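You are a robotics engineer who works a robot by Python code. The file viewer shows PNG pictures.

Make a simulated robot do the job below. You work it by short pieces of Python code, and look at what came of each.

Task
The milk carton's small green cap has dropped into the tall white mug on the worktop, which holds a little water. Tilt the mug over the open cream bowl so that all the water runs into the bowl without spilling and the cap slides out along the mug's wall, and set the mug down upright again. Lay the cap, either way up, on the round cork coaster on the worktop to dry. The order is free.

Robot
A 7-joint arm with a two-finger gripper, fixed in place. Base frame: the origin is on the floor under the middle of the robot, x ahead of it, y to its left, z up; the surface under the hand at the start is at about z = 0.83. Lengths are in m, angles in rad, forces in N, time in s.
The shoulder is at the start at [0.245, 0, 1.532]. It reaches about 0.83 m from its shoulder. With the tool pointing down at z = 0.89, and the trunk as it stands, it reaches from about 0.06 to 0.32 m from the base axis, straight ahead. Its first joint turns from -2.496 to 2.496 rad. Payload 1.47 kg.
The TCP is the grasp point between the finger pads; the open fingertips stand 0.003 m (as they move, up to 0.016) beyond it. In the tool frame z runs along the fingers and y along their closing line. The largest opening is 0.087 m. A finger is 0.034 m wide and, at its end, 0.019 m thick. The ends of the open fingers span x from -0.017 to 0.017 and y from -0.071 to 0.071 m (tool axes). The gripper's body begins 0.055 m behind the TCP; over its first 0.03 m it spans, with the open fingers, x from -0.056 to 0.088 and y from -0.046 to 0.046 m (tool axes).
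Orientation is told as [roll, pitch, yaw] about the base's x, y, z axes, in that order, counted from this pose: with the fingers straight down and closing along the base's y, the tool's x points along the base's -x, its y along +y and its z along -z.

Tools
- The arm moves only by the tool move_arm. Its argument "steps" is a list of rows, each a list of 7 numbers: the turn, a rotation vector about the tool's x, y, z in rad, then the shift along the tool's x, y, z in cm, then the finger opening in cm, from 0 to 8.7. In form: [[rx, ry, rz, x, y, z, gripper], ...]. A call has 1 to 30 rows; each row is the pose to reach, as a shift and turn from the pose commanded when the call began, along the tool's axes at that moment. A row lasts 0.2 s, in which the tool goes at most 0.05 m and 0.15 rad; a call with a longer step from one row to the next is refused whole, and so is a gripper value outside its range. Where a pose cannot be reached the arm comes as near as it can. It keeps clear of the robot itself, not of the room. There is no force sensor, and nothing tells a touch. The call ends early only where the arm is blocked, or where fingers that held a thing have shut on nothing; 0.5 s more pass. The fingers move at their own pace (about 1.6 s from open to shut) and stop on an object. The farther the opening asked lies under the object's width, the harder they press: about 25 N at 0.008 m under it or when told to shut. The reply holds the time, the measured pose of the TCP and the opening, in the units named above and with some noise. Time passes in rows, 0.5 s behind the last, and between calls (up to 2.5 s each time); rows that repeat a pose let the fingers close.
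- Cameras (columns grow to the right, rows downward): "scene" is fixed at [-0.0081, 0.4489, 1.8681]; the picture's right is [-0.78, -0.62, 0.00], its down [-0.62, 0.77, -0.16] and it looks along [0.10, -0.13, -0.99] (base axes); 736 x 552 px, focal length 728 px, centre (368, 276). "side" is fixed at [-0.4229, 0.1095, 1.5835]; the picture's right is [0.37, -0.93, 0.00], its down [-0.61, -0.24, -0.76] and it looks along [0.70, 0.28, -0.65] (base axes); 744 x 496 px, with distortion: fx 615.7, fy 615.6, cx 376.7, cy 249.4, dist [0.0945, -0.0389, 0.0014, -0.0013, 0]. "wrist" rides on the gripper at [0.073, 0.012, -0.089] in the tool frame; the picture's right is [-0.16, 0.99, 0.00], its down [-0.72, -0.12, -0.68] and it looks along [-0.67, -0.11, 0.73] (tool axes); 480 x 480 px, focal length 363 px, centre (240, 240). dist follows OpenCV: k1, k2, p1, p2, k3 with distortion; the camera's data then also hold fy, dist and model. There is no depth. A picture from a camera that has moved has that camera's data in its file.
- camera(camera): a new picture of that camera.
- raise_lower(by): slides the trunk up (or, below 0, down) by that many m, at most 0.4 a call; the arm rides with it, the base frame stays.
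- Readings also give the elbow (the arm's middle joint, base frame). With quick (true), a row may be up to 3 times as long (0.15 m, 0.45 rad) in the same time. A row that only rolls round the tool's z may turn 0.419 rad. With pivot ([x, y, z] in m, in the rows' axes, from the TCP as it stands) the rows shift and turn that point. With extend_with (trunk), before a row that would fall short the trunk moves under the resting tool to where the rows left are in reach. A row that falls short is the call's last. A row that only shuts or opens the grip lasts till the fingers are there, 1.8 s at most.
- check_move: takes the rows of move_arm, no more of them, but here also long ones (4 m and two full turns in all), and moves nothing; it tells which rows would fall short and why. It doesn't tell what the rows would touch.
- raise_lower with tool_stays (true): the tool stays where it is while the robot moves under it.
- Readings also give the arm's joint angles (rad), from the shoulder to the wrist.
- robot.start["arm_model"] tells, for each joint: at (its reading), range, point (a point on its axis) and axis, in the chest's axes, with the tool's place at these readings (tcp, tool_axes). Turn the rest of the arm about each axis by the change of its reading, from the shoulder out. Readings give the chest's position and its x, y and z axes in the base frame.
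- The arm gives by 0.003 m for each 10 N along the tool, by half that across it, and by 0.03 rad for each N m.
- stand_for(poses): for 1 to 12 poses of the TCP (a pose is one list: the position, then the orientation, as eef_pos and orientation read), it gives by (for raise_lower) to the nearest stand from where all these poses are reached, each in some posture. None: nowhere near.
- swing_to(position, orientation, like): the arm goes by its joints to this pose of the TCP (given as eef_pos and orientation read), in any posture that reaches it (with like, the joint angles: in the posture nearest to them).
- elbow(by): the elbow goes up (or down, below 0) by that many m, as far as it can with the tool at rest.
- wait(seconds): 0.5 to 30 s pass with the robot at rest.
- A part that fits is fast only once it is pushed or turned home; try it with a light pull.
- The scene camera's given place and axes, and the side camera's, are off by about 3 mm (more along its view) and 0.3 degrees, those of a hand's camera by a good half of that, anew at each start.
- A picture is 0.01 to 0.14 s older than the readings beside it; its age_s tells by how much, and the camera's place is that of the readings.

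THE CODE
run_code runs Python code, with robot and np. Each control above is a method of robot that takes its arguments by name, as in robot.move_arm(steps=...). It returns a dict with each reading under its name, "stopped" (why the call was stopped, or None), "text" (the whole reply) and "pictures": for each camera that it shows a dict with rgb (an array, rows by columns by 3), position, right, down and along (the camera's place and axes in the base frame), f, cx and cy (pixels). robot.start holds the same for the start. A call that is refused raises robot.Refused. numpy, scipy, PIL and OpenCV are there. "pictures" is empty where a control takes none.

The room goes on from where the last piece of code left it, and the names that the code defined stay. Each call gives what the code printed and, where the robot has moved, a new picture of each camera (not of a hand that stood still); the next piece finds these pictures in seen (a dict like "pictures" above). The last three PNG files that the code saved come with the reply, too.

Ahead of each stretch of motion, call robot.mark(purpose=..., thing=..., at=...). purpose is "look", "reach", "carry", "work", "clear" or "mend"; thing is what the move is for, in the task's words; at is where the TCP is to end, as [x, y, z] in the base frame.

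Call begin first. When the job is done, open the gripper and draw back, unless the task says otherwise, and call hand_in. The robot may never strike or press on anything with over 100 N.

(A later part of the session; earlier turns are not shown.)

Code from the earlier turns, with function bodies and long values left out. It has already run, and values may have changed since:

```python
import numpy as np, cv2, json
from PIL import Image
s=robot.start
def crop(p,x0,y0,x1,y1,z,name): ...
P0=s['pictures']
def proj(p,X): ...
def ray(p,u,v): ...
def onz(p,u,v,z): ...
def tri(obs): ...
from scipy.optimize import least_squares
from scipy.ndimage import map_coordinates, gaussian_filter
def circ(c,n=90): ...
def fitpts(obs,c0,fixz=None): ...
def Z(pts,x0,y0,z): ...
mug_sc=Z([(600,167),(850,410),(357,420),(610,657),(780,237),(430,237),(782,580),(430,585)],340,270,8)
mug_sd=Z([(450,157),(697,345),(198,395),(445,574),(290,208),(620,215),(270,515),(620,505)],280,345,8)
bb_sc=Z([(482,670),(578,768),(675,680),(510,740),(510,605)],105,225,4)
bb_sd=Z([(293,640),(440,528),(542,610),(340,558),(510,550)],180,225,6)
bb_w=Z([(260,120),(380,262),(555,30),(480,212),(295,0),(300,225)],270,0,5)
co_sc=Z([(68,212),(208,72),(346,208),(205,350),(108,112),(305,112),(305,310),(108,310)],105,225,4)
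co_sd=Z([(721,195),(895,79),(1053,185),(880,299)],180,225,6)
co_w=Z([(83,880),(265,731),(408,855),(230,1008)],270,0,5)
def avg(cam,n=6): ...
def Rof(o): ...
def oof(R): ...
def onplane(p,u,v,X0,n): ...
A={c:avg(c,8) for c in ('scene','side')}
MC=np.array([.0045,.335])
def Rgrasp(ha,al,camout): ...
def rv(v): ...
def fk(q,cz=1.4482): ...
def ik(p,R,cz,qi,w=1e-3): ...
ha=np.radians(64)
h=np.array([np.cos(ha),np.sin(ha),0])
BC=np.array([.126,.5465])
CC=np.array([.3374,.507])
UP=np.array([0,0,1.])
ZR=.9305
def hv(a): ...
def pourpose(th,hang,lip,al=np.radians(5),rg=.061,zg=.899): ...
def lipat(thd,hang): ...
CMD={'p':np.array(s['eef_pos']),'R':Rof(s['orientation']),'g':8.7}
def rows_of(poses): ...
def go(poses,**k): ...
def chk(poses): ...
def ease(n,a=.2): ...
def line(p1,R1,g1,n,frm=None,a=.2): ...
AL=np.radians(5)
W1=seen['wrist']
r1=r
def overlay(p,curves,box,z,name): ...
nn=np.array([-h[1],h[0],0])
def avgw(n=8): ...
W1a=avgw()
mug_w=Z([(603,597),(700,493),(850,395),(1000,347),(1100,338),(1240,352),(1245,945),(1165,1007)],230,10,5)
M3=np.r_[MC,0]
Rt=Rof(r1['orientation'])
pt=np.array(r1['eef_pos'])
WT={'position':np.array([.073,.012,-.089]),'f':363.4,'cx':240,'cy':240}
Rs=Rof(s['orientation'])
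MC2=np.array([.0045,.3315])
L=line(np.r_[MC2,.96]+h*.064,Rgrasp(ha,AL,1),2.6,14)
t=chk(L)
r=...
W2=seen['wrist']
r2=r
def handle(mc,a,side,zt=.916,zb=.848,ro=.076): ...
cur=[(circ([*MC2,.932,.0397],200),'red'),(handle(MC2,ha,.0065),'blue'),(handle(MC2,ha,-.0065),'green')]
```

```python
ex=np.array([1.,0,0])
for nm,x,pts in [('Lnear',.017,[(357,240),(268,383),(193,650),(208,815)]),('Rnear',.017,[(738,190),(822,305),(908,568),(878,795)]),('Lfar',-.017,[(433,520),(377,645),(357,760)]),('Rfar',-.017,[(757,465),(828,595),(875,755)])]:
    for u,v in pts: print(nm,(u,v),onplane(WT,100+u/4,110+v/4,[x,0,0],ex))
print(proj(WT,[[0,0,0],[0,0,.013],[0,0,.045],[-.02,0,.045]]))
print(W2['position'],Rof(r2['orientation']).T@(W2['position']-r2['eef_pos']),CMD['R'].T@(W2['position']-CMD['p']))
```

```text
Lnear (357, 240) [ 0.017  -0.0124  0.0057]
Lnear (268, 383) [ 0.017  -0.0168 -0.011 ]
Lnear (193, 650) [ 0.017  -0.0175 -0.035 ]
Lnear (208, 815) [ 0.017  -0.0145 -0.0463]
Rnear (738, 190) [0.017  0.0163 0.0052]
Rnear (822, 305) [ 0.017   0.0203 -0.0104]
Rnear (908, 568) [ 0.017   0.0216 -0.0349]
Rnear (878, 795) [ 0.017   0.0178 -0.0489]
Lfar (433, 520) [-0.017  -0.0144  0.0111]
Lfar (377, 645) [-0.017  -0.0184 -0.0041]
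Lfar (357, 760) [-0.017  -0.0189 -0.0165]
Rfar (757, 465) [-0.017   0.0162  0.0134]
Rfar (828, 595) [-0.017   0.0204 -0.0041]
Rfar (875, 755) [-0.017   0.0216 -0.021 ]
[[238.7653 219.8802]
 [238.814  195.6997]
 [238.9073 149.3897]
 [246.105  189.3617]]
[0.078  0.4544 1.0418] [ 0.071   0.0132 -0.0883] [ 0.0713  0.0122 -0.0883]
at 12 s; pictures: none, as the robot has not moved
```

```python
def shifted(p,dp,dw):
    Q=rv(dw);o=dict(p);o['position']=p['position']+dp
    for k in ('right','down','along'): o[k]=Q@p[k]
    return o
CT=np.c_[WT['right'],WT['down'],WT['along']]
def toolR(p): return np.c_[p['right'],p['down'],p['along']]@CT.T
def edges(p,c,angs,wd=3.,sign=-1):
    g=p['rgb'].astype(float);g=((g/255)**2.2).mean(2)**(1/1.5)
    out=[]
    for a in np.radians(angs):
        X=lambda b:np.array([c[0]+c[3]*np.cos(b),c[1]+c[3]*np.sin(b),c[2]])
        u=proj(p,X(a))[0];t=proj(p,X(a+.01))[0]-u;n=np.array([t[1],-t[0]]);n/=np.linalg.norm(n)
        if n@(u-proj(p,np.array(c[:3]))[0])<0:n=-n
        ss=np.arange(-wd,wd,.1);v=map_coordinates(g,[u[1]+ss*n[1]-.5,u[0]+ss*n[0]-.5],order=3)
        d=sign*np.gradient(gaussian_filter(v,4));i=d.argmax()
        if 2<i<len(ss)-3 and d[i]>.004: out.append(tuple(u+ss[i]*n))
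    return out
e_sc=edges(A['scene'],[.0045,.335,.9305,.0397],np.arange(-170,45,10))
e_sd=edges(A['side'],[.0045,.335,.9305,.0397],np.r_[np.arange(-60,45,8),np.arange(110,125,5)])
print(len(e_sc),len(e_sd),fitpts([(P0['scene'],e_sc)],[0,.33,.932,.04],fixz=.932))
mug_w2=Z([(445,678),(300,703),(545,686),(170,1017),(280,1068),(672,1025),(600,1066)],150,40,4)
b_sc=edges(A['scene'],[*BC,.8915,.0755],np.arange(-30,200,10))
b_sd=edges(A['side'],[*BC,.8915,.0755],np.arange(-50,130,10))
b_w0=edges(P0['wrist'],[*BC,.8915,.0755],np.arange(-120,100,10),wd=4)
b_w1=Z([(0,692),(100,680),(170,647),(245,535)],0,0,3)
def cres(p,pts,c):
    o=[]
    for u,v in pts:
        X=onz(p,u,v,c[2]);o.append(np.hypot(X[0]-c[0],X[1]-c[1])-c[3])
    return np.array(o)/.0004/np.sqrt(max(1,len(pts)/6))
def unpack(x):
    c={'sc':shifted(P0['scene'],x[0:3],x[3:6]),'sd':shifted(P0['side'],x[6:9],x[9:12])}
    for i,(k,p) in enumerate([('w0',P0['wrist']),('w1',W1),('w2',W2)]):
        R=toolR(p);c[k]=shifted(p,R@x[12:15]+x[18+6*i:21+6*i],R@x[15:18]+x[21+6*i:24+6*i])
    return c
sig=np.r_[[.003,.003,.005],[.004]*3,[.004]*3,[.004]*3,[.0018]*3,[.0025]*3,([.0005]*3+[.002]*3)*3]
def F(x):
    c=unpack(x);m=x[36:40];b=x[40:44];co=x[44:48];a,zt,w,zc=x[48:52]
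    o=[x[:36]/sig,cres(c['sc'],e_sc,m),cres(c['sd'],e_sd+mug_sd,m),cres(c['w1'],mug_w,m),cres(c['w2'],mug_w2,m),
       cres(c['sc'],b_sc,b),cres(c['sd'],b_sd,b),cres(c['w0'],b_w0,b),cres(c['w1'],b_w1,b),
       cres(c['sc'],co_sc,co)/2,cres(c['sd'],co_sd,co)/2,cres(c['w0'],co_w,co)/2]
    wt=shifted(WT,x[12:15],x[15:18])
    for l,rr in [((357,240),(738,190)),((268,383),(822,305)),((193,650),(908,568))]:
        o.append([(onplane(wt,100+l[0]/4,110+l[1]/4,[.0146,0,0],ex)[1]+onplane(wt,100+rr[0]/4,110+rr[1]/4,[.0146,0,0],ex)[1])/.0008])
    M=np.r_[m[:2],0];n=hv(a+np.pi/2)
    for sg,pts in [(1,[(337,570),(310,450)]),(-1,[(456,555),(445,440)])]:
        o.append([((onz(c['w2'],150+u/4,40+v/4,zc)-M)@n-sg*w)/.0004 for u,v in pts])
    o.append([(proj(c['w2'],M+hv(a)*m[3]+UP*zt)[0,1]-(40+573/4))/1.5])
    for u,v in [(250,709),(440,693)]:
        o.append([((onz(c['w1'],230+u/5,10+v/5,zc)-M)@n)/.0005])
    o.append([(zt-zc-.004)/.001])
    return np.concatenate(o)
x0=np.r_[np.zeros(36),.0045,.333,.932,.04,*BC,.8915,.0755,*CC,.829,.051,ha,.916,.0065,.912]
o=least_squares(F,x0,x_scale=.001);XF=o.x;sd=np.sqrt(np.diag(np.linalg.inv(o.jac.T@o.jac)))
print('cost',o.cost,len(o.fun));print('scene',XF[:6],'side',XF[6:12],'wrist',XF[12:18],sd[12:18])
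print('mug',XF[36:40],sd[36:40]);print('bowl',XF[40:44]);print('coaster',XF[44:48]);print('handle',np.degrees(XF[48]),XF[49:],sd[48:])
CF=unpack(XF);wt=shifted(WT,XF[12:15],XF[15:18])
for x,pts in [(.0146,[(357,240),(738,190)]),(-.0146,[(433,520),(757,465)])]:
    for u,v in pts: print(onplane(wt,100+u/4,110+v/4,[x,0,0],ex))
M3=np.r_[XF[36:38],0];h_=hv(XF[48]);n_=hv(XF[48]+np.pi/2)
for nm,sg,pts in [('near',-1,[(410,412),(200,445),(130,468),(92,520),(85,620),(152,600),(175,628),(230,645),(480,625)]),('far',1,[(90,700),(160,752),(260,774),(430,758)])]:
    for u,v in pts:
        X=onplane(CF['w1'],230+u/5,10+v/5,M3+sg*n_*.006,n_);print(nm,(u,v),round((X-M3)@h_,4),round(X[2],4))
print('bowl floor',fitpts([(CF['sc'],bb_sc),(CF['sd'],bb_sd),(CF['w0'],bb_w)],[.12,.55,.84,.035])[0])
```

```text
22 17 (array([0.0041, 0.3355, 0.9284, 0.0397]), array([ 0.1,  0. , -0. , -0.2,  0. ,  0.1,  0.2,  0. , -0.1, -0.1, -0.2, -0. ,  0. ,  0. ,  0.2,  0. ,  0.1,  0.1,  0. , -0.3,  0.3, -0.2]))
cost 20.30697739247869 192
scene [ 0.0008 -0.0012 -0.0004 -0.0016 -0.0005  0.0024] side [ 0.003   0.0012  0.0013 -0.0003 -0.0015 -0.0014] wrist [-0.0022 -0.0018  0.0002 -0.0004 -0.0001  0.0006] [0.0007 0.0003 0.0017 0.0017 0.002  0.0021]
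mug [0.0056 0.3334 0.937  0.0394] [0.0006 0.0006 0.002  0.0002]
bowl [0.1261 0.5434 0.8985 0.0748]
coaster [0.3358 0.5043 0.8368 0.0504]
handle 63.602552039583365 [0.9204 0.0067 0.9166] [0.0077 0.0022 0.0002 0.0022]
[ 0.0146 -0.0143  0.0063]
[0.0146 0.0145 0.0057]
[-0.0146 -0.0149  0.0063]
[-0.0146  0.0142  0.0084]
near (410, 412) 0.0378 0.8589
near (200, 445) 0.0635 0.8656
near (130, 468) 0.072 0.8713
near (92, 520) 0.0766 0.8849
near (85, 620) 0.0777 0.9087
near (152, 600) 0.0707 0.905
near (175, 628) 0.0687 0.9113
near (230, 645) 0.0634 0.9154
near (480, 625) 0.0387 0.9137
far (90, 700) 0.0775 0.9033
far (160, 752) 0.0704 0.9148
far (260, 774) 0.0605 0.9199
far (430, 758) 0.0432 0.9183
bowl floor [0.1258 0.5435 0.8414 0.0337]
at 12 s; pictures: none, as the robot has not moved
```

```python
MC=XF[36:38].copy();ha=XF[48];h=hv(ha);ZR=.937;ZT=.831;BC=XF[40:42].copy();CC=XF[44:46].copy();AL=np.radians(7)
G=np.r_[MC,.9225]+h*.060;RG_=Rgrasp(ha,AL,1)
robot.mark(purpose='reach',thing='tall white mug',at=G.tolist())
r=go(line(G,RG_,2.6,5,a=.35))
```

```text
time: 13.7
eef_pos: [0.0331, 0.3873, 0.9233]
orientation: [0.002, -0.125, -2.036]
finger_gap: 0.0288
joint angles: [-1.211, 0.539, -0.536, 0.014, 0.155, -0.565, -1.95]
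elbow: [0.1543, 0.2932, 1.1581]
joints allow a turn about the tool's z of: [5.061, -1.047]
trunk travel left (down, up): [-0.582, 0.658]
chest position: [0.0001, -0.0009, 1.2076]
chest axes: [[1.0, 0.0, 0.0], [0.0, 1.0, 0.0001], [0.0, -0.0001, 1.0]]
stopped None err mm [0.7931 0.1461 0.8   ] deg [-0.1957 -0.0294 -0.2426]
at 14 s; pictures: scene, wrist, side
```

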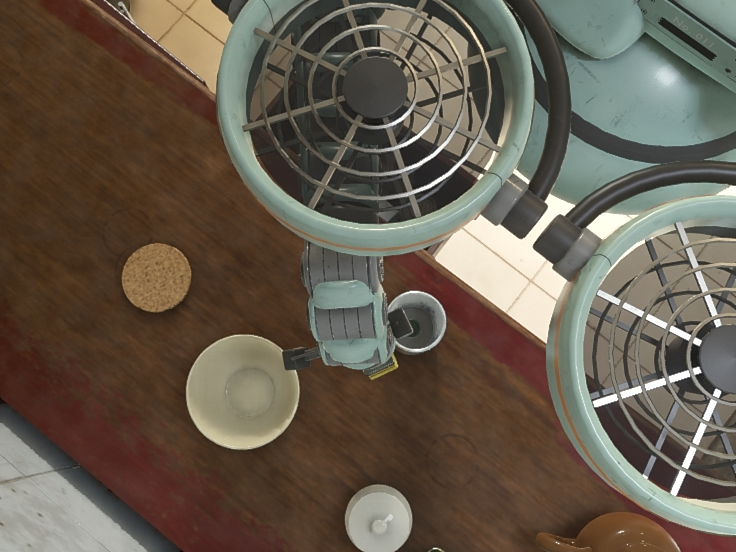

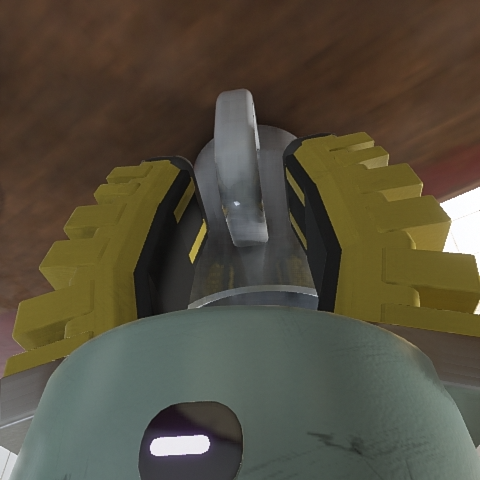

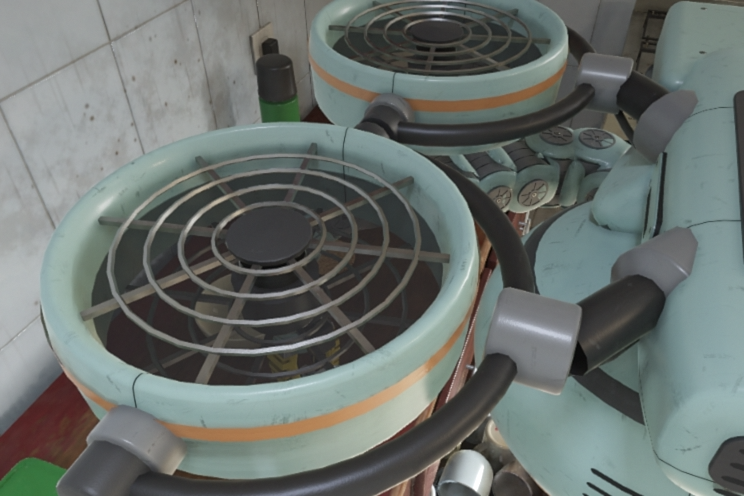

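```python
def wc(p):
    R=toolR(p);return shifted(p,R@XF[12:15],R@XF[15:18])
def sc(p): return shifted(p,XF[0:3],XF[3:6])
W3=seen['wrist']
cur=[(circ([*MC,ZR,.0394],200),'red'),(handle(MC,ha,.0067,.9204,.859,.0775),'blue'),(handle(MC,ha,-.0067,.9204,.859,.0775),'green')]
overlay(wc(W3),cur,(150,80,350,320),5,'a.png')
im=W3['rgb'][80:320,150:350].astype(float);im=(np.clip(im/170,0,1)**.7*255).astype(np.uint8)
Image.fromarray(im).resize((1000,1200),Image.BICUBIC).save('b.png')
overlay(CF['w2'],cur,(150,40,370,320),4,'c.png')
```

```text
at 14 s; pictures: a.png, b.png, c.png
```

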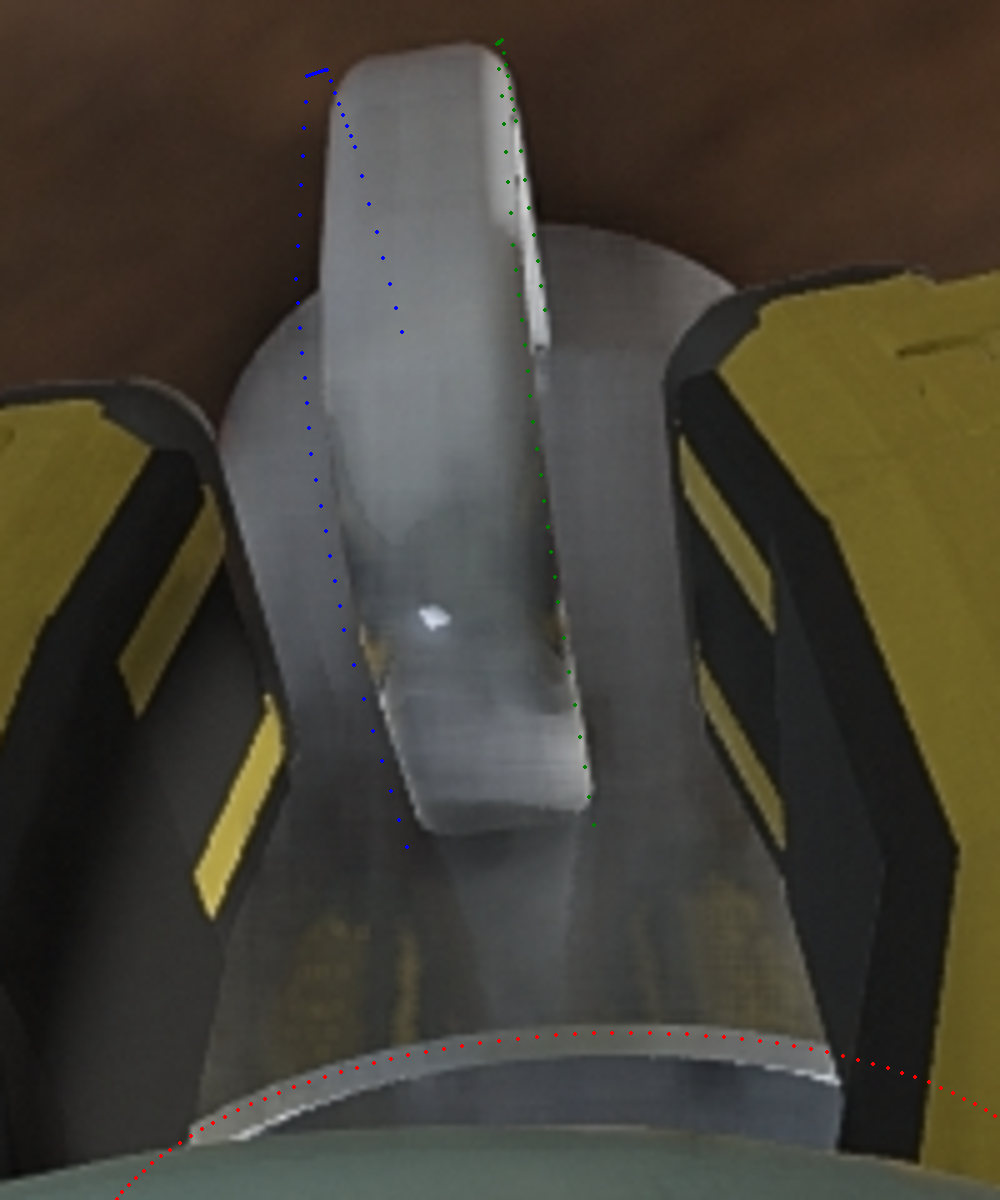

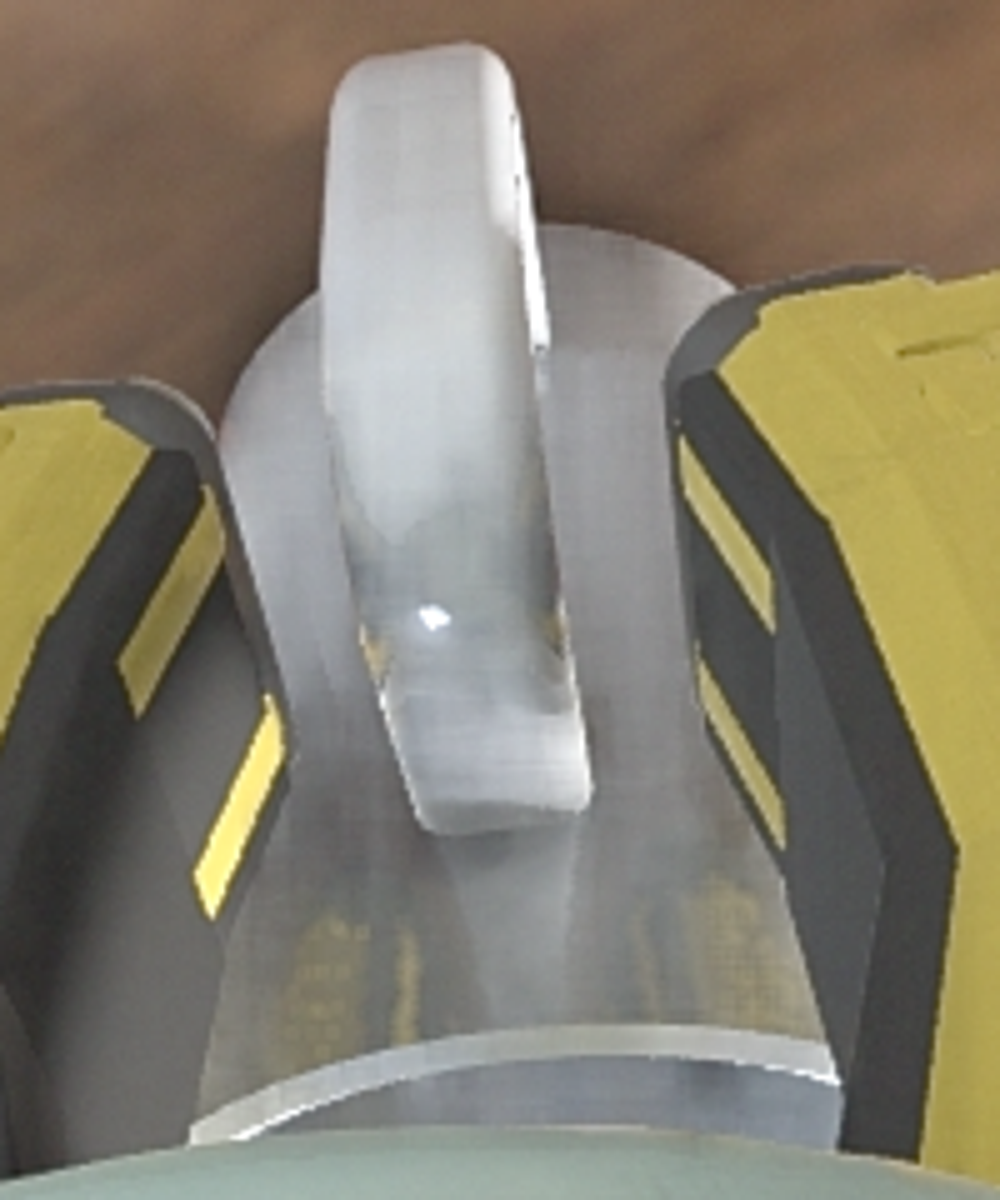

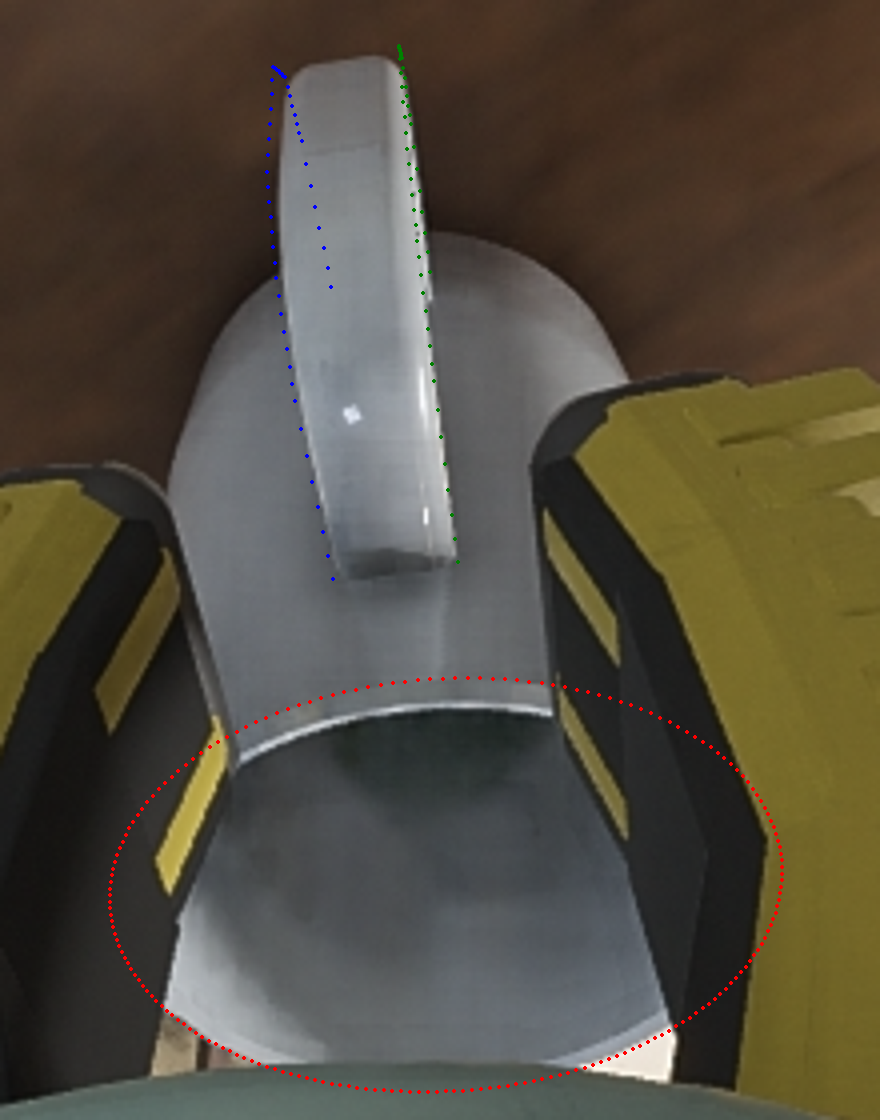

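```python
G=G+np.array([0,0,-.003])-h*.001+RG_[:,1]*.0005
r=go([(G,RG_,2.2),(G,RG_,0.),(G,RG_,0.)])
W4=r['pictures']['wrist'] if 'wrist' in r['pictures'] else robot.camera(camera='wrist')['pictures']['wrist']
overlay(wc(W4),cur,(150,80,350,320),5,'a.png')
```

```text
time: 14.8
eef_pos: [0.0319, 0.3876, 0.9213]
orientation: [0.001, -0.126, -2.035]
finger_gap: 0.0081
joint angles: [-1.204, 0.538, -0.543, 0.014, 0.155, -0.564, -1.946]
elbow: [0.154, 0.2922, 1.1572]
joints allow a turn about the tool's z of: [5.061, -1.047]
trunk travel left (down, up): [-0.582, 0.658]
chest position: [0.0001, -0.0007, 1.2077]
chest axes: [[1.0, 0.0, 0.0], [0.0, 1.0, 0.0003], [0.0, -0.0003, 1.0]]
stopped None err mm [-0.4101  1.5641  1.8   ] deg [-0.2216  0.0469 -0.1924]
at 15 s; pictures: scene, wrist, side, a.png
```

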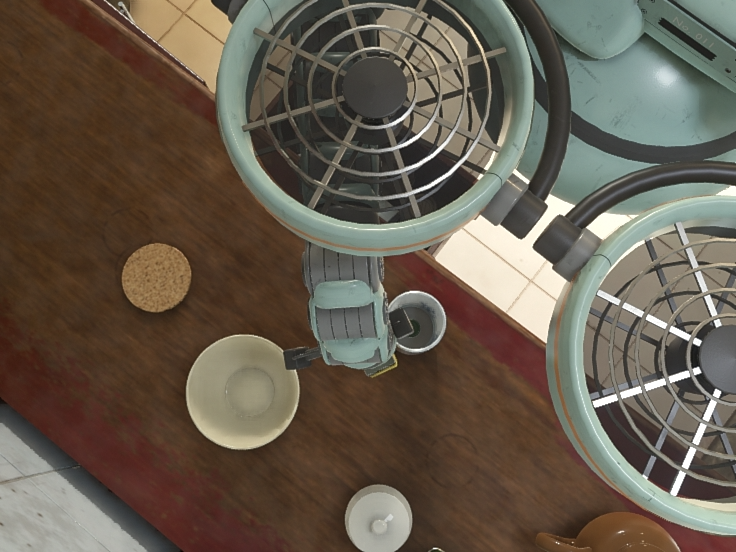

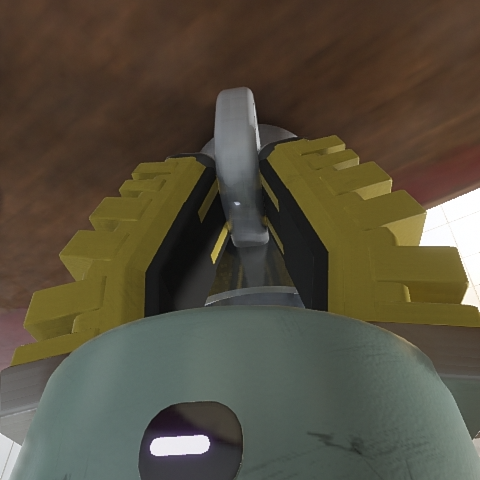

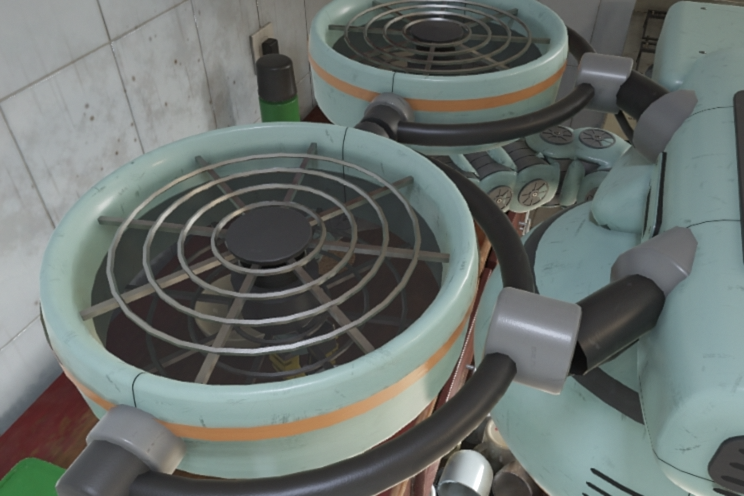

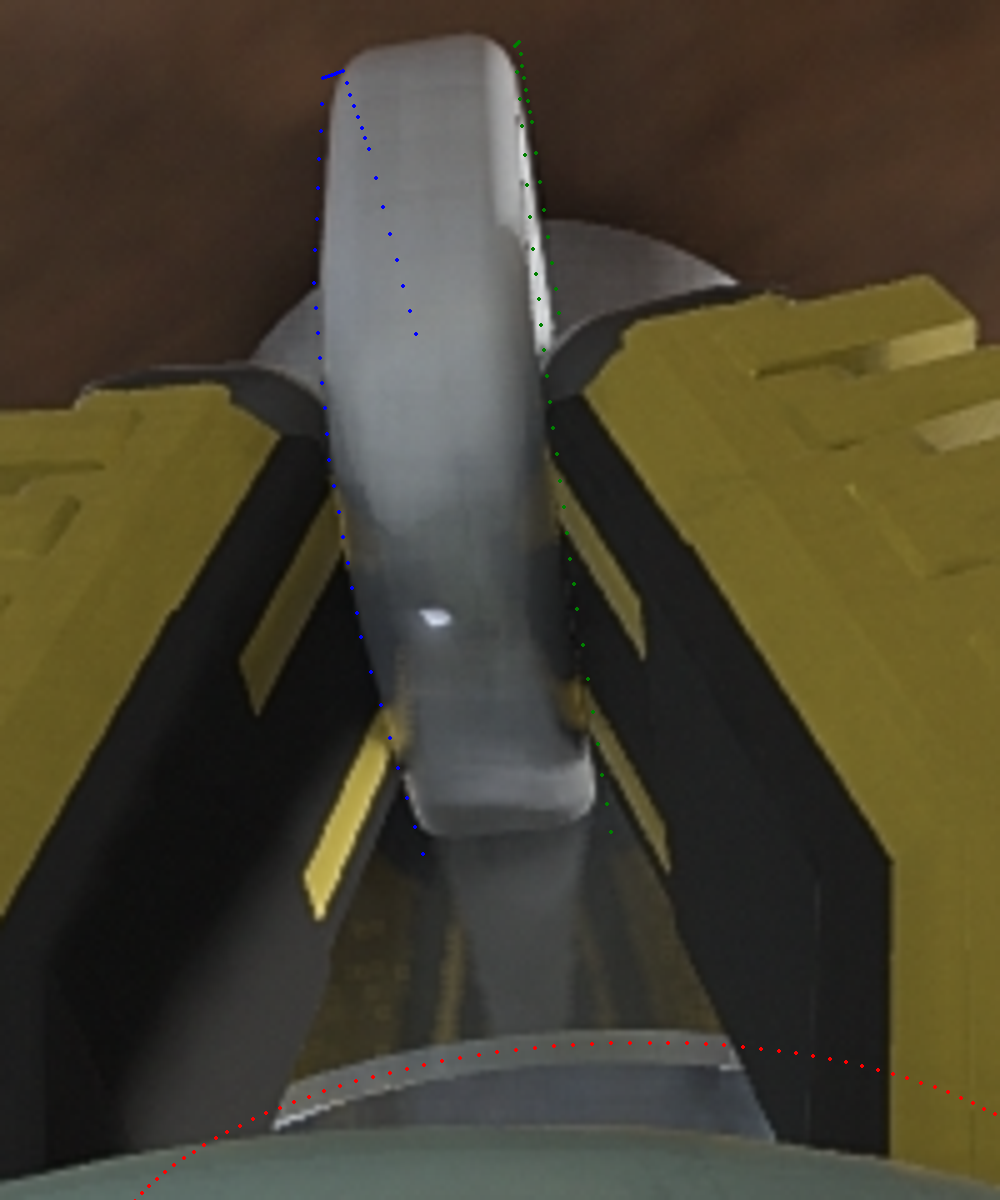

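```python
G=G+np.array([0,0,-.003])
robot.mark(purpose='mend',thing='tall white mug',at=G.tolist())
r=go([(CMD['p'],RG_,1.9),(G,RG_,1.9)])
W5=robot.camera(camera='wrist')['pictures']['wrist']
def bright(p,box,z,name,top=170):
    x0,y0,x1,y1=box
    im=p['rgb'][y0:y1,x0:x1].astype(float);im=(np.clip(im/top,0,1)**.7*255).astype(np.uint8)
    Image.fromarray(im).resize(((x1-x0)*z,(y1-y0)*z),Image.BICUBIC).save(name)
bright(W5,(150,80,350,320),5,'a.png')
```

```text
time: 16.3
eef_pos: [0.0312, 0.3855, 0.9172]
orientation: [0.001, -0.126, -2.033]
finger_gap: 0.0209
joint angles: [-1.201, 0.538, -0.546, 0.009, 0.152, -0.557, -1.946]
elbow: [0.1558, 0.2902, 1.1536]
joints allow a turn about the tool's z of: [5.061, -1.047]
trunk travel left (down, up): [-0.582, 0.658]
chest position: [0.0001, -0.0009, 1.2076]
chest axes: [[1.0, 0.0, -0.0001], [0.0, 1.0, 0.0], [0.0001, 0.0, 1.0]]
stopped None err mm [-1.1101 -0.5359  0.7   ] deg [-0.2216  0.0467 -0.0778]
at 16 s; pictures: scene, wrist, side, a.png
```

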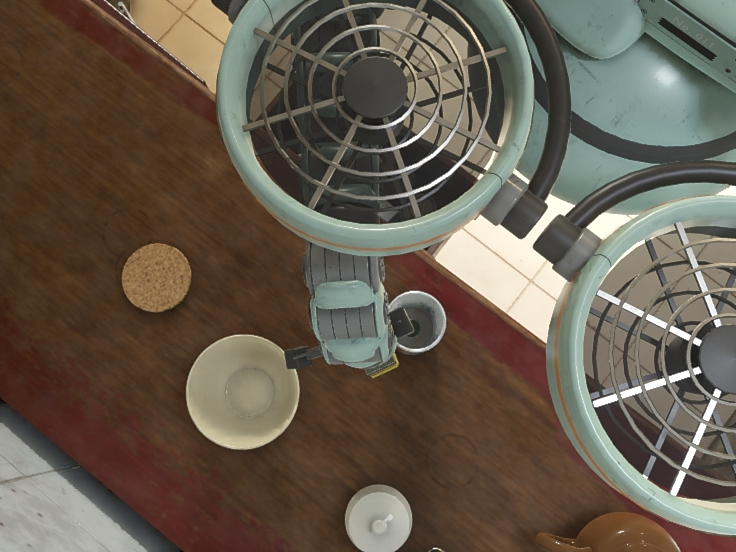

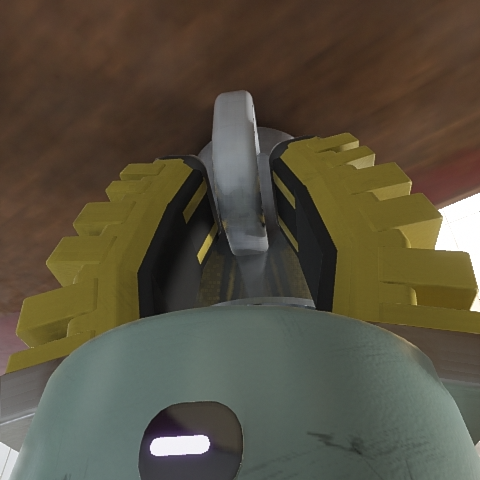

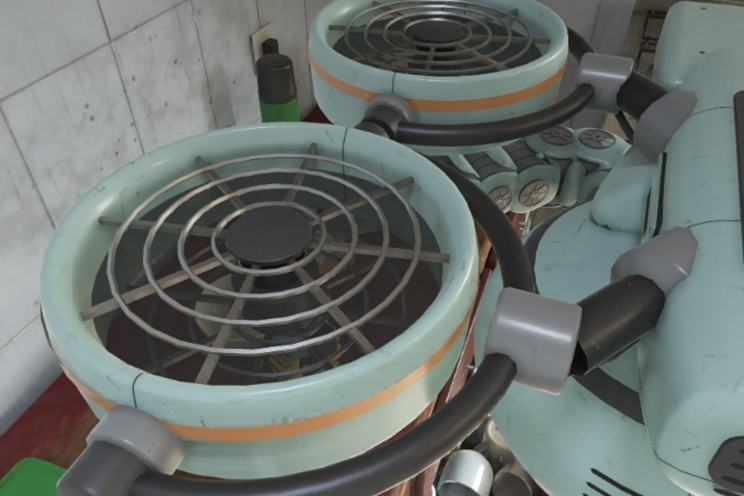

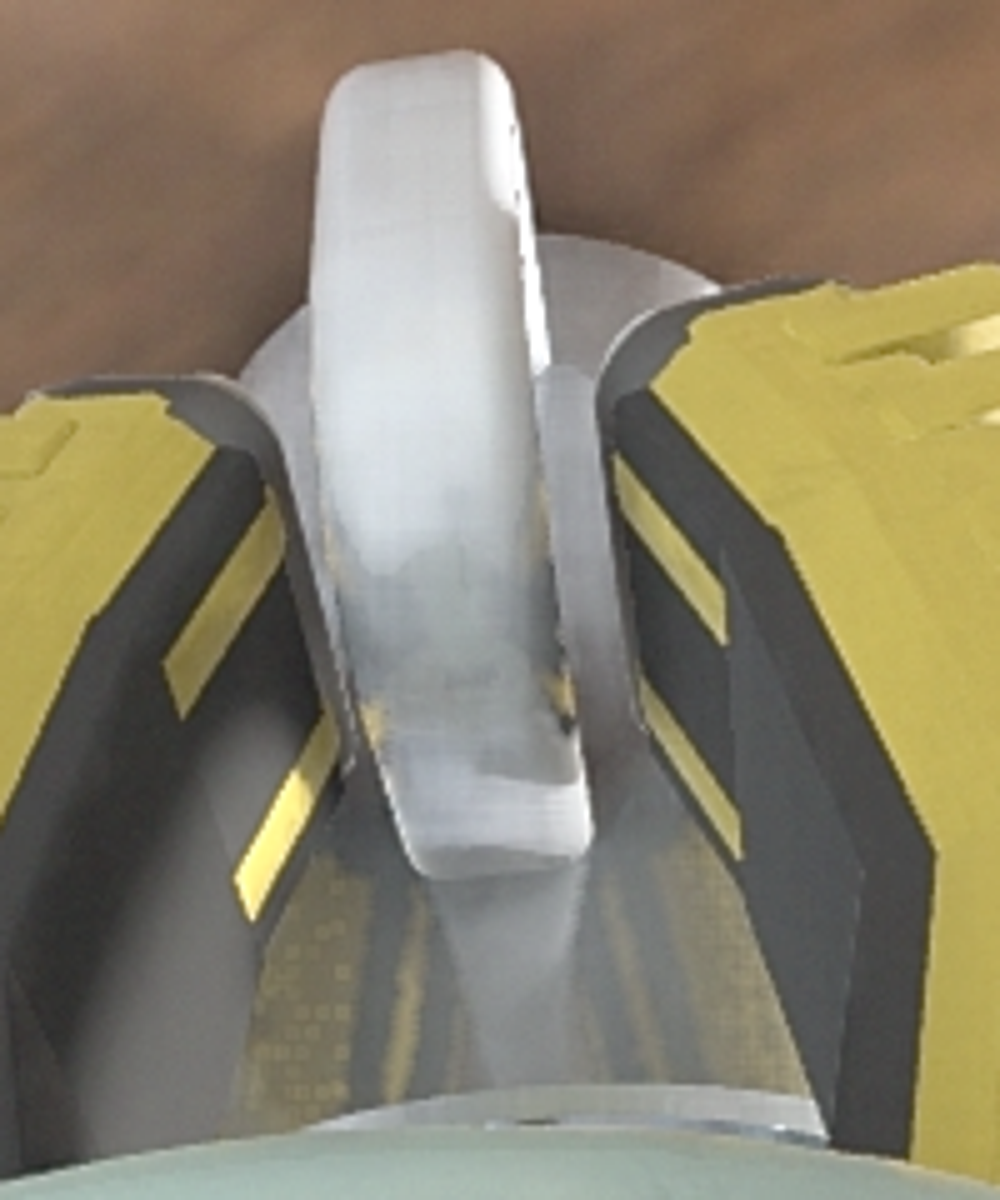

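```python
G=G+np.array([0,0,.001])
robot.mark(purpose='reach',thing='tall white mug',at=G.tolist())
r=go([(G,RG_,0.),(G,RG_,0.),(G,RG_,0.)])
W6=robot.camera(camera='wrist')['pictures']['wrist'];r6=r
bright(W6,(150,80,350,320),4,'a.png')
if r['finger_gap']>.0075:
    robot.mark(purpose='carry',thing='tall white mug',at=(G+UP*.018).tolist())
    r=go(line(G+UP*.018,RG_,0,4,a=.4))
    W7=robot.camera(camera='wrist')['pictures']['wrist']
    bright(W7,(150,80,350,320),4,'b.png')
```

```text
time: 17.3
eef_pos: [0.0316, 0.3862, 0.9187]
orientation: [0.0, -0.124, -2.037]
finger_gap: 0.0093
joint angles: [-1.204, 0.538, -0.543, 0.01, 0.152, -0.559, -1.946]
elbow: [0.1552, 0.2905, 1.1549]
joints allow a turn about the tool's z of: [5.061, -1.047]
trunk travel left (down, up): [-0.582, 0.658]
chest position: [0.0001, -0.0007, 1.2077]
chest axes: [[1.0, 0.0, 0.0], [0.0, 1.0, 0.0003], [0.0, -0.0003, 1.0]]
stopped None err mm [-0.7101  0.1641  1.2   ] deg [-0.0936  0.0468 -0.3141]
time: 18.4
eef_pos: [0.0318, 0.3866, 0.9366]
orientation: [0.001, -0.124, -2.034]
finger_gap: 0.0064
joint angles: [-1.196, 0.541, -0.546, 0.028, 0.166, -0.585, -1.936]
elbow: [0.1538, 0.2941, 1.1643]
joints allow a turn about the tool's z of: [4.887, -1.047]
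trunk travel left (down, up): [-0.582, 0.658]
chest position: [0.0001, -0.0011, 1.2076]
chest axes: [[1.0, 0.0, -0.0001], [0.0, 1.0, -0.0003], [0.0001, 0.0003, 1.0]]
stopped None err mm [-0.5101  0.5641  1.1   ] deg [-0.119  -0.0042 -0.1351]
at 19 s; pictures: scene, wrist, side, a.png, b.png
```

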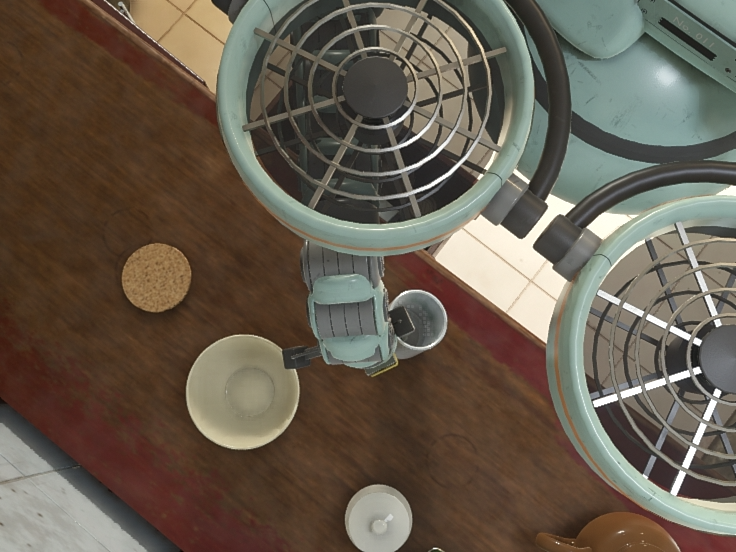

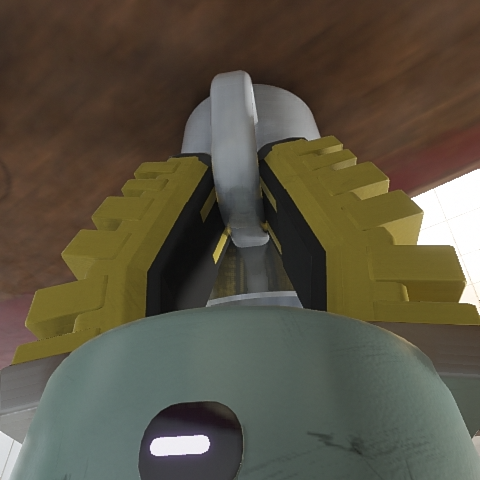

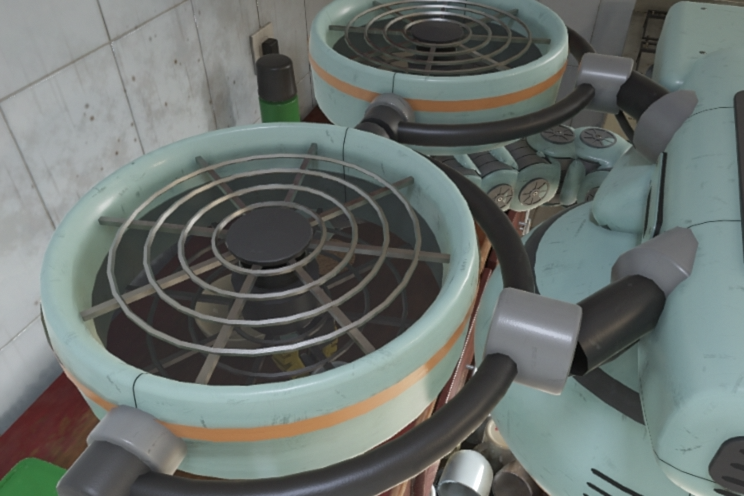

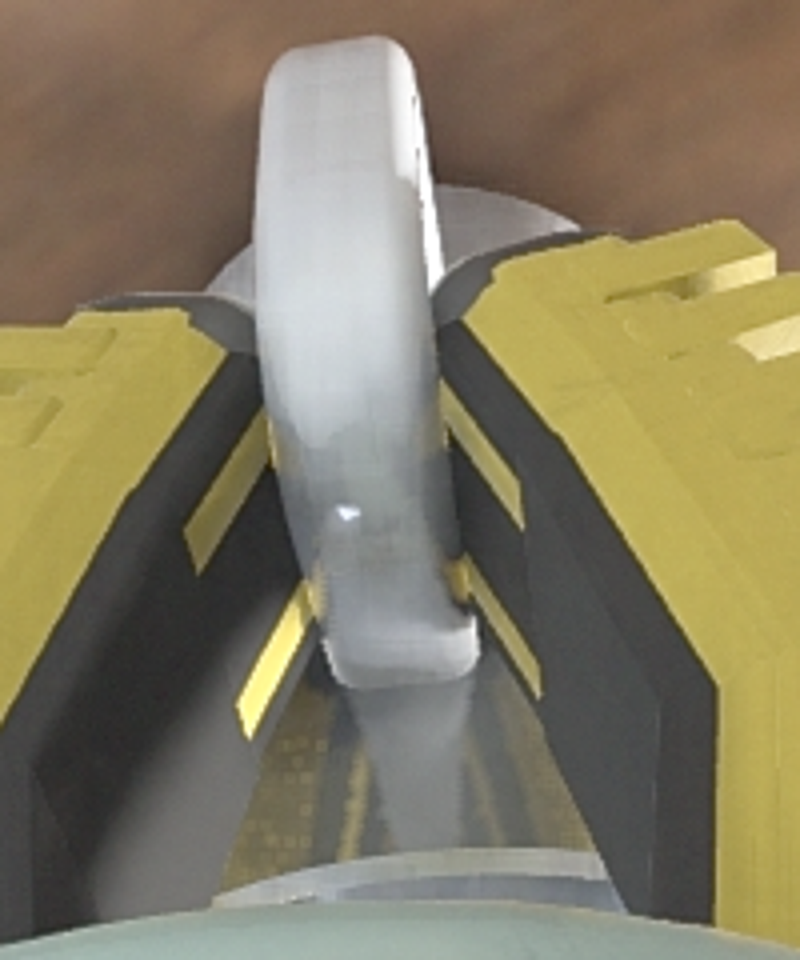

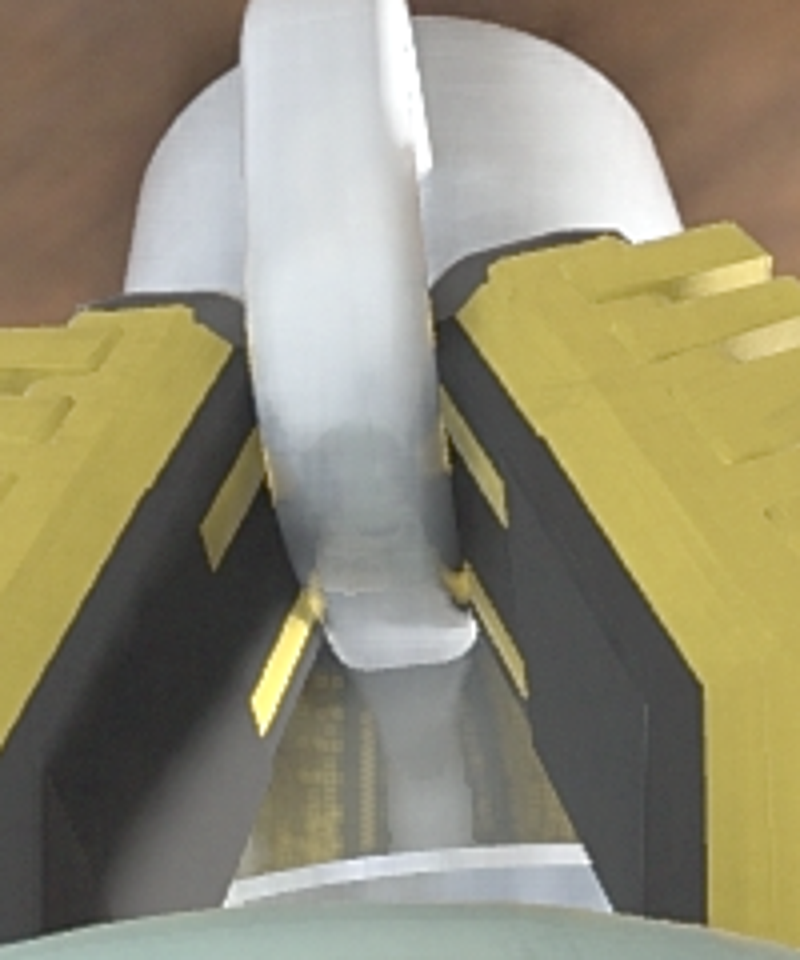

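```python
S7=seen['scene']
def mugpts():
    c=[(circ([*MC,ZR-.001,.0394],150),'red'),(circ([*MC,.858,.0394],100),'yellow'),(circ([*MC,.832,.031],100),'cyan'),(handle(MC,ha,.0063,.919,.858,.0775),'blue'),(handle(MC,ha,-.0063,.919,.858,.0775),'green')]
    return c
def tilted(d,rp=.07,zp=.912,lift=.018):
    pv=np.r_[MC,zp]+h*rp;Q=rv(np.cross(h,UP)*np.radians(d))
    return [((c-pv)@Q.T+pv+UP*lift,col) for c,col in mugpts()]
overlay(wc(W7),tilted(15),(150,50,350,320),4,'a.png')
overlay(sc(S7),tilted(15),(360,275,470,385),8,'b.png')
overlay(wc(W6),mugpts(),(150,50,350,320),4,'c.png')
```

```text
at 19 s; pictures: a.png, b.png, c.png
```

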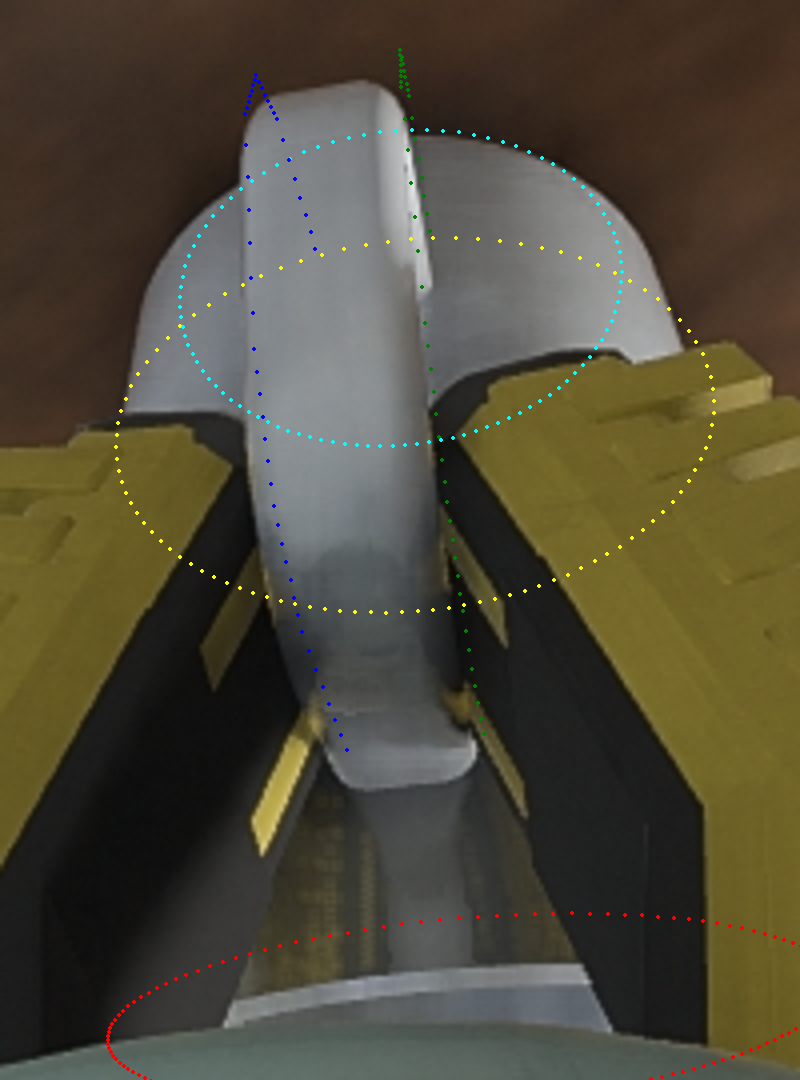

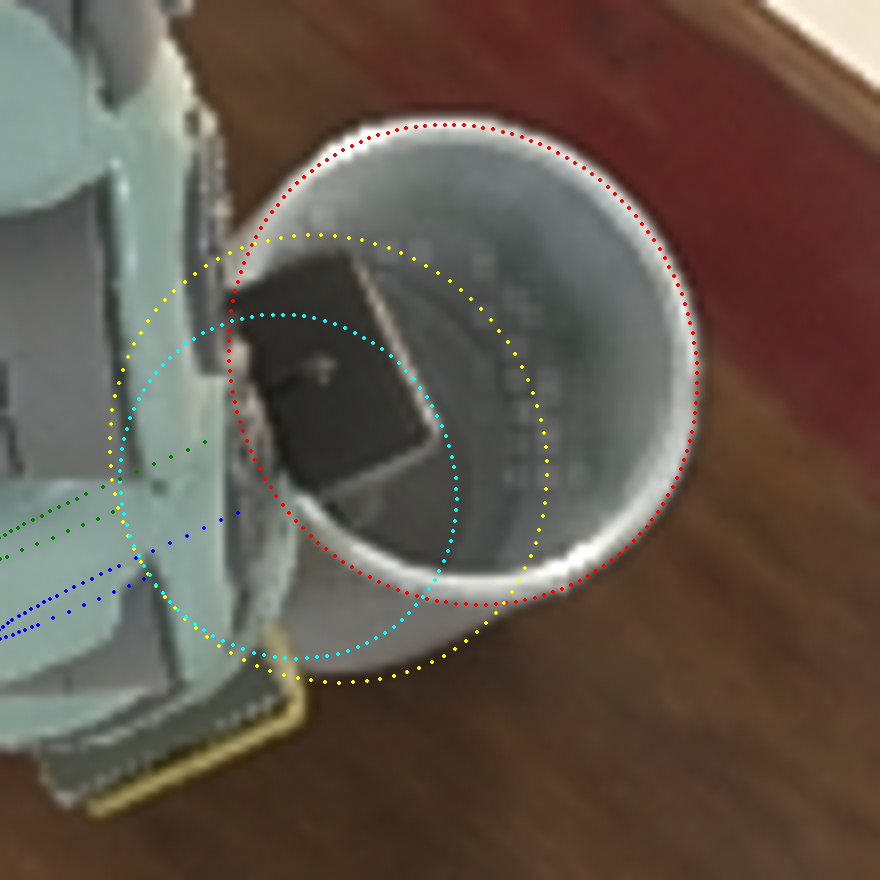

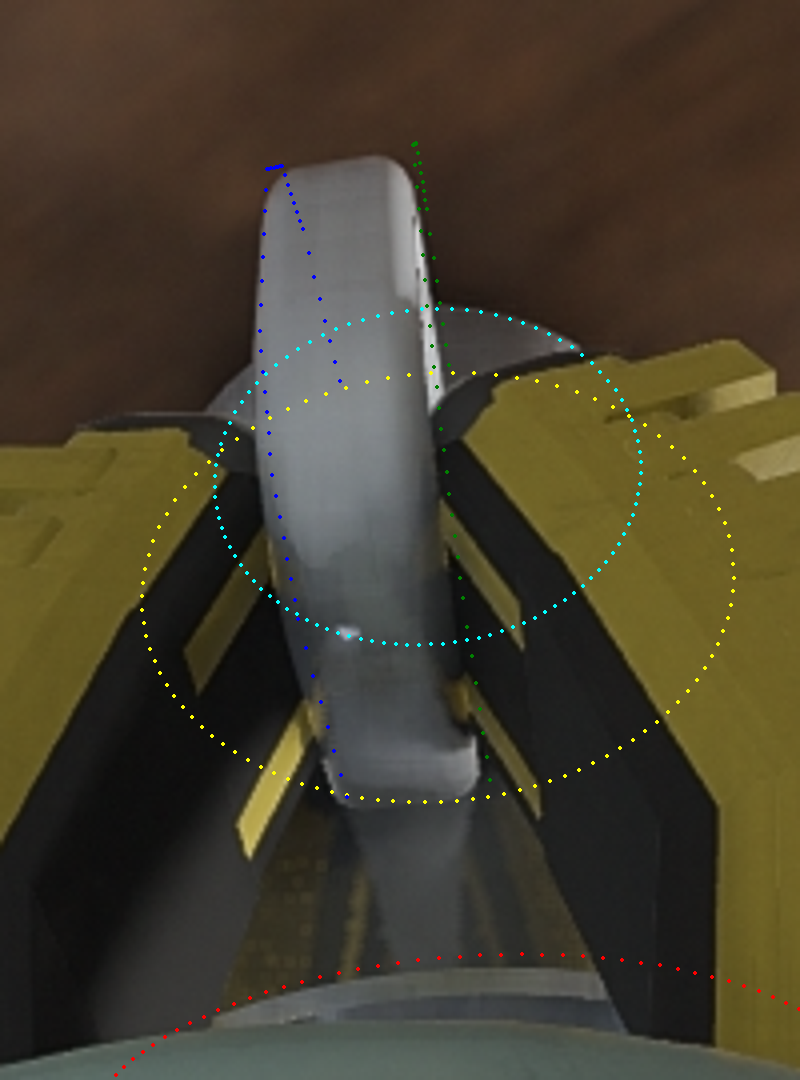

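```python
arc=[]
for t in ease(6,.35):
    d=np.radians(15.3*(1-t));d0=np.radians(15.3)
    f=lambda d:np.array([.085*np.cos(d)-.081*np.sin(d),.085*np.sin(d)+.081*np.cos(d)])
    e=f(d)-f(d0)
    arc.append((G+UP*.018+h*e[0]*.9+UP*e[1]*.018/.0196,RG_,0.))
robot.mark(purpose='mend',thing='tall white mug',at=arc[-1][0].tolist())
if 'every row' in chk(arc):
    r=go(arc)
    W8=robot.camera(camera='wrist')['pictures']['wrist']
    sh=arc[-1][0]-G
    overlay(wc(W8),[(c+sh,col) for c,col in mugpts()],(150,50,350,320),4,'a.png')
```

```text
every row is in reach
time: 21.3
eef_pos: [0.0418, 0.4055, 0.9177]
orientation: [0.0, -0.126, -2.035]
finger_gap: 0.0001
joint angles: [-1.297, 0.536, -0.459, 0.009, 0.143, -0.562, -2.023]
elbow: [0.1533, 0.3035, 1.1566]
joints allow a turn about the tool's z of: [5.061, -0.873]
trunk travel left (down, up): [-0.582, 0.658]
chest position: [0.0001, -0.0008, 1.2076]
chest axes: [[1.0, 0.0, 0.0], [0.0, 1.0, 0.0001], [0.0, -0.0001, 1.0]]
stopped None err mm [-0.268  -0.1951  0.1618] deg [-0.1962  0.0978 -0.1995]
at 22 s; pictures: scene, wrist, side, a.png
```

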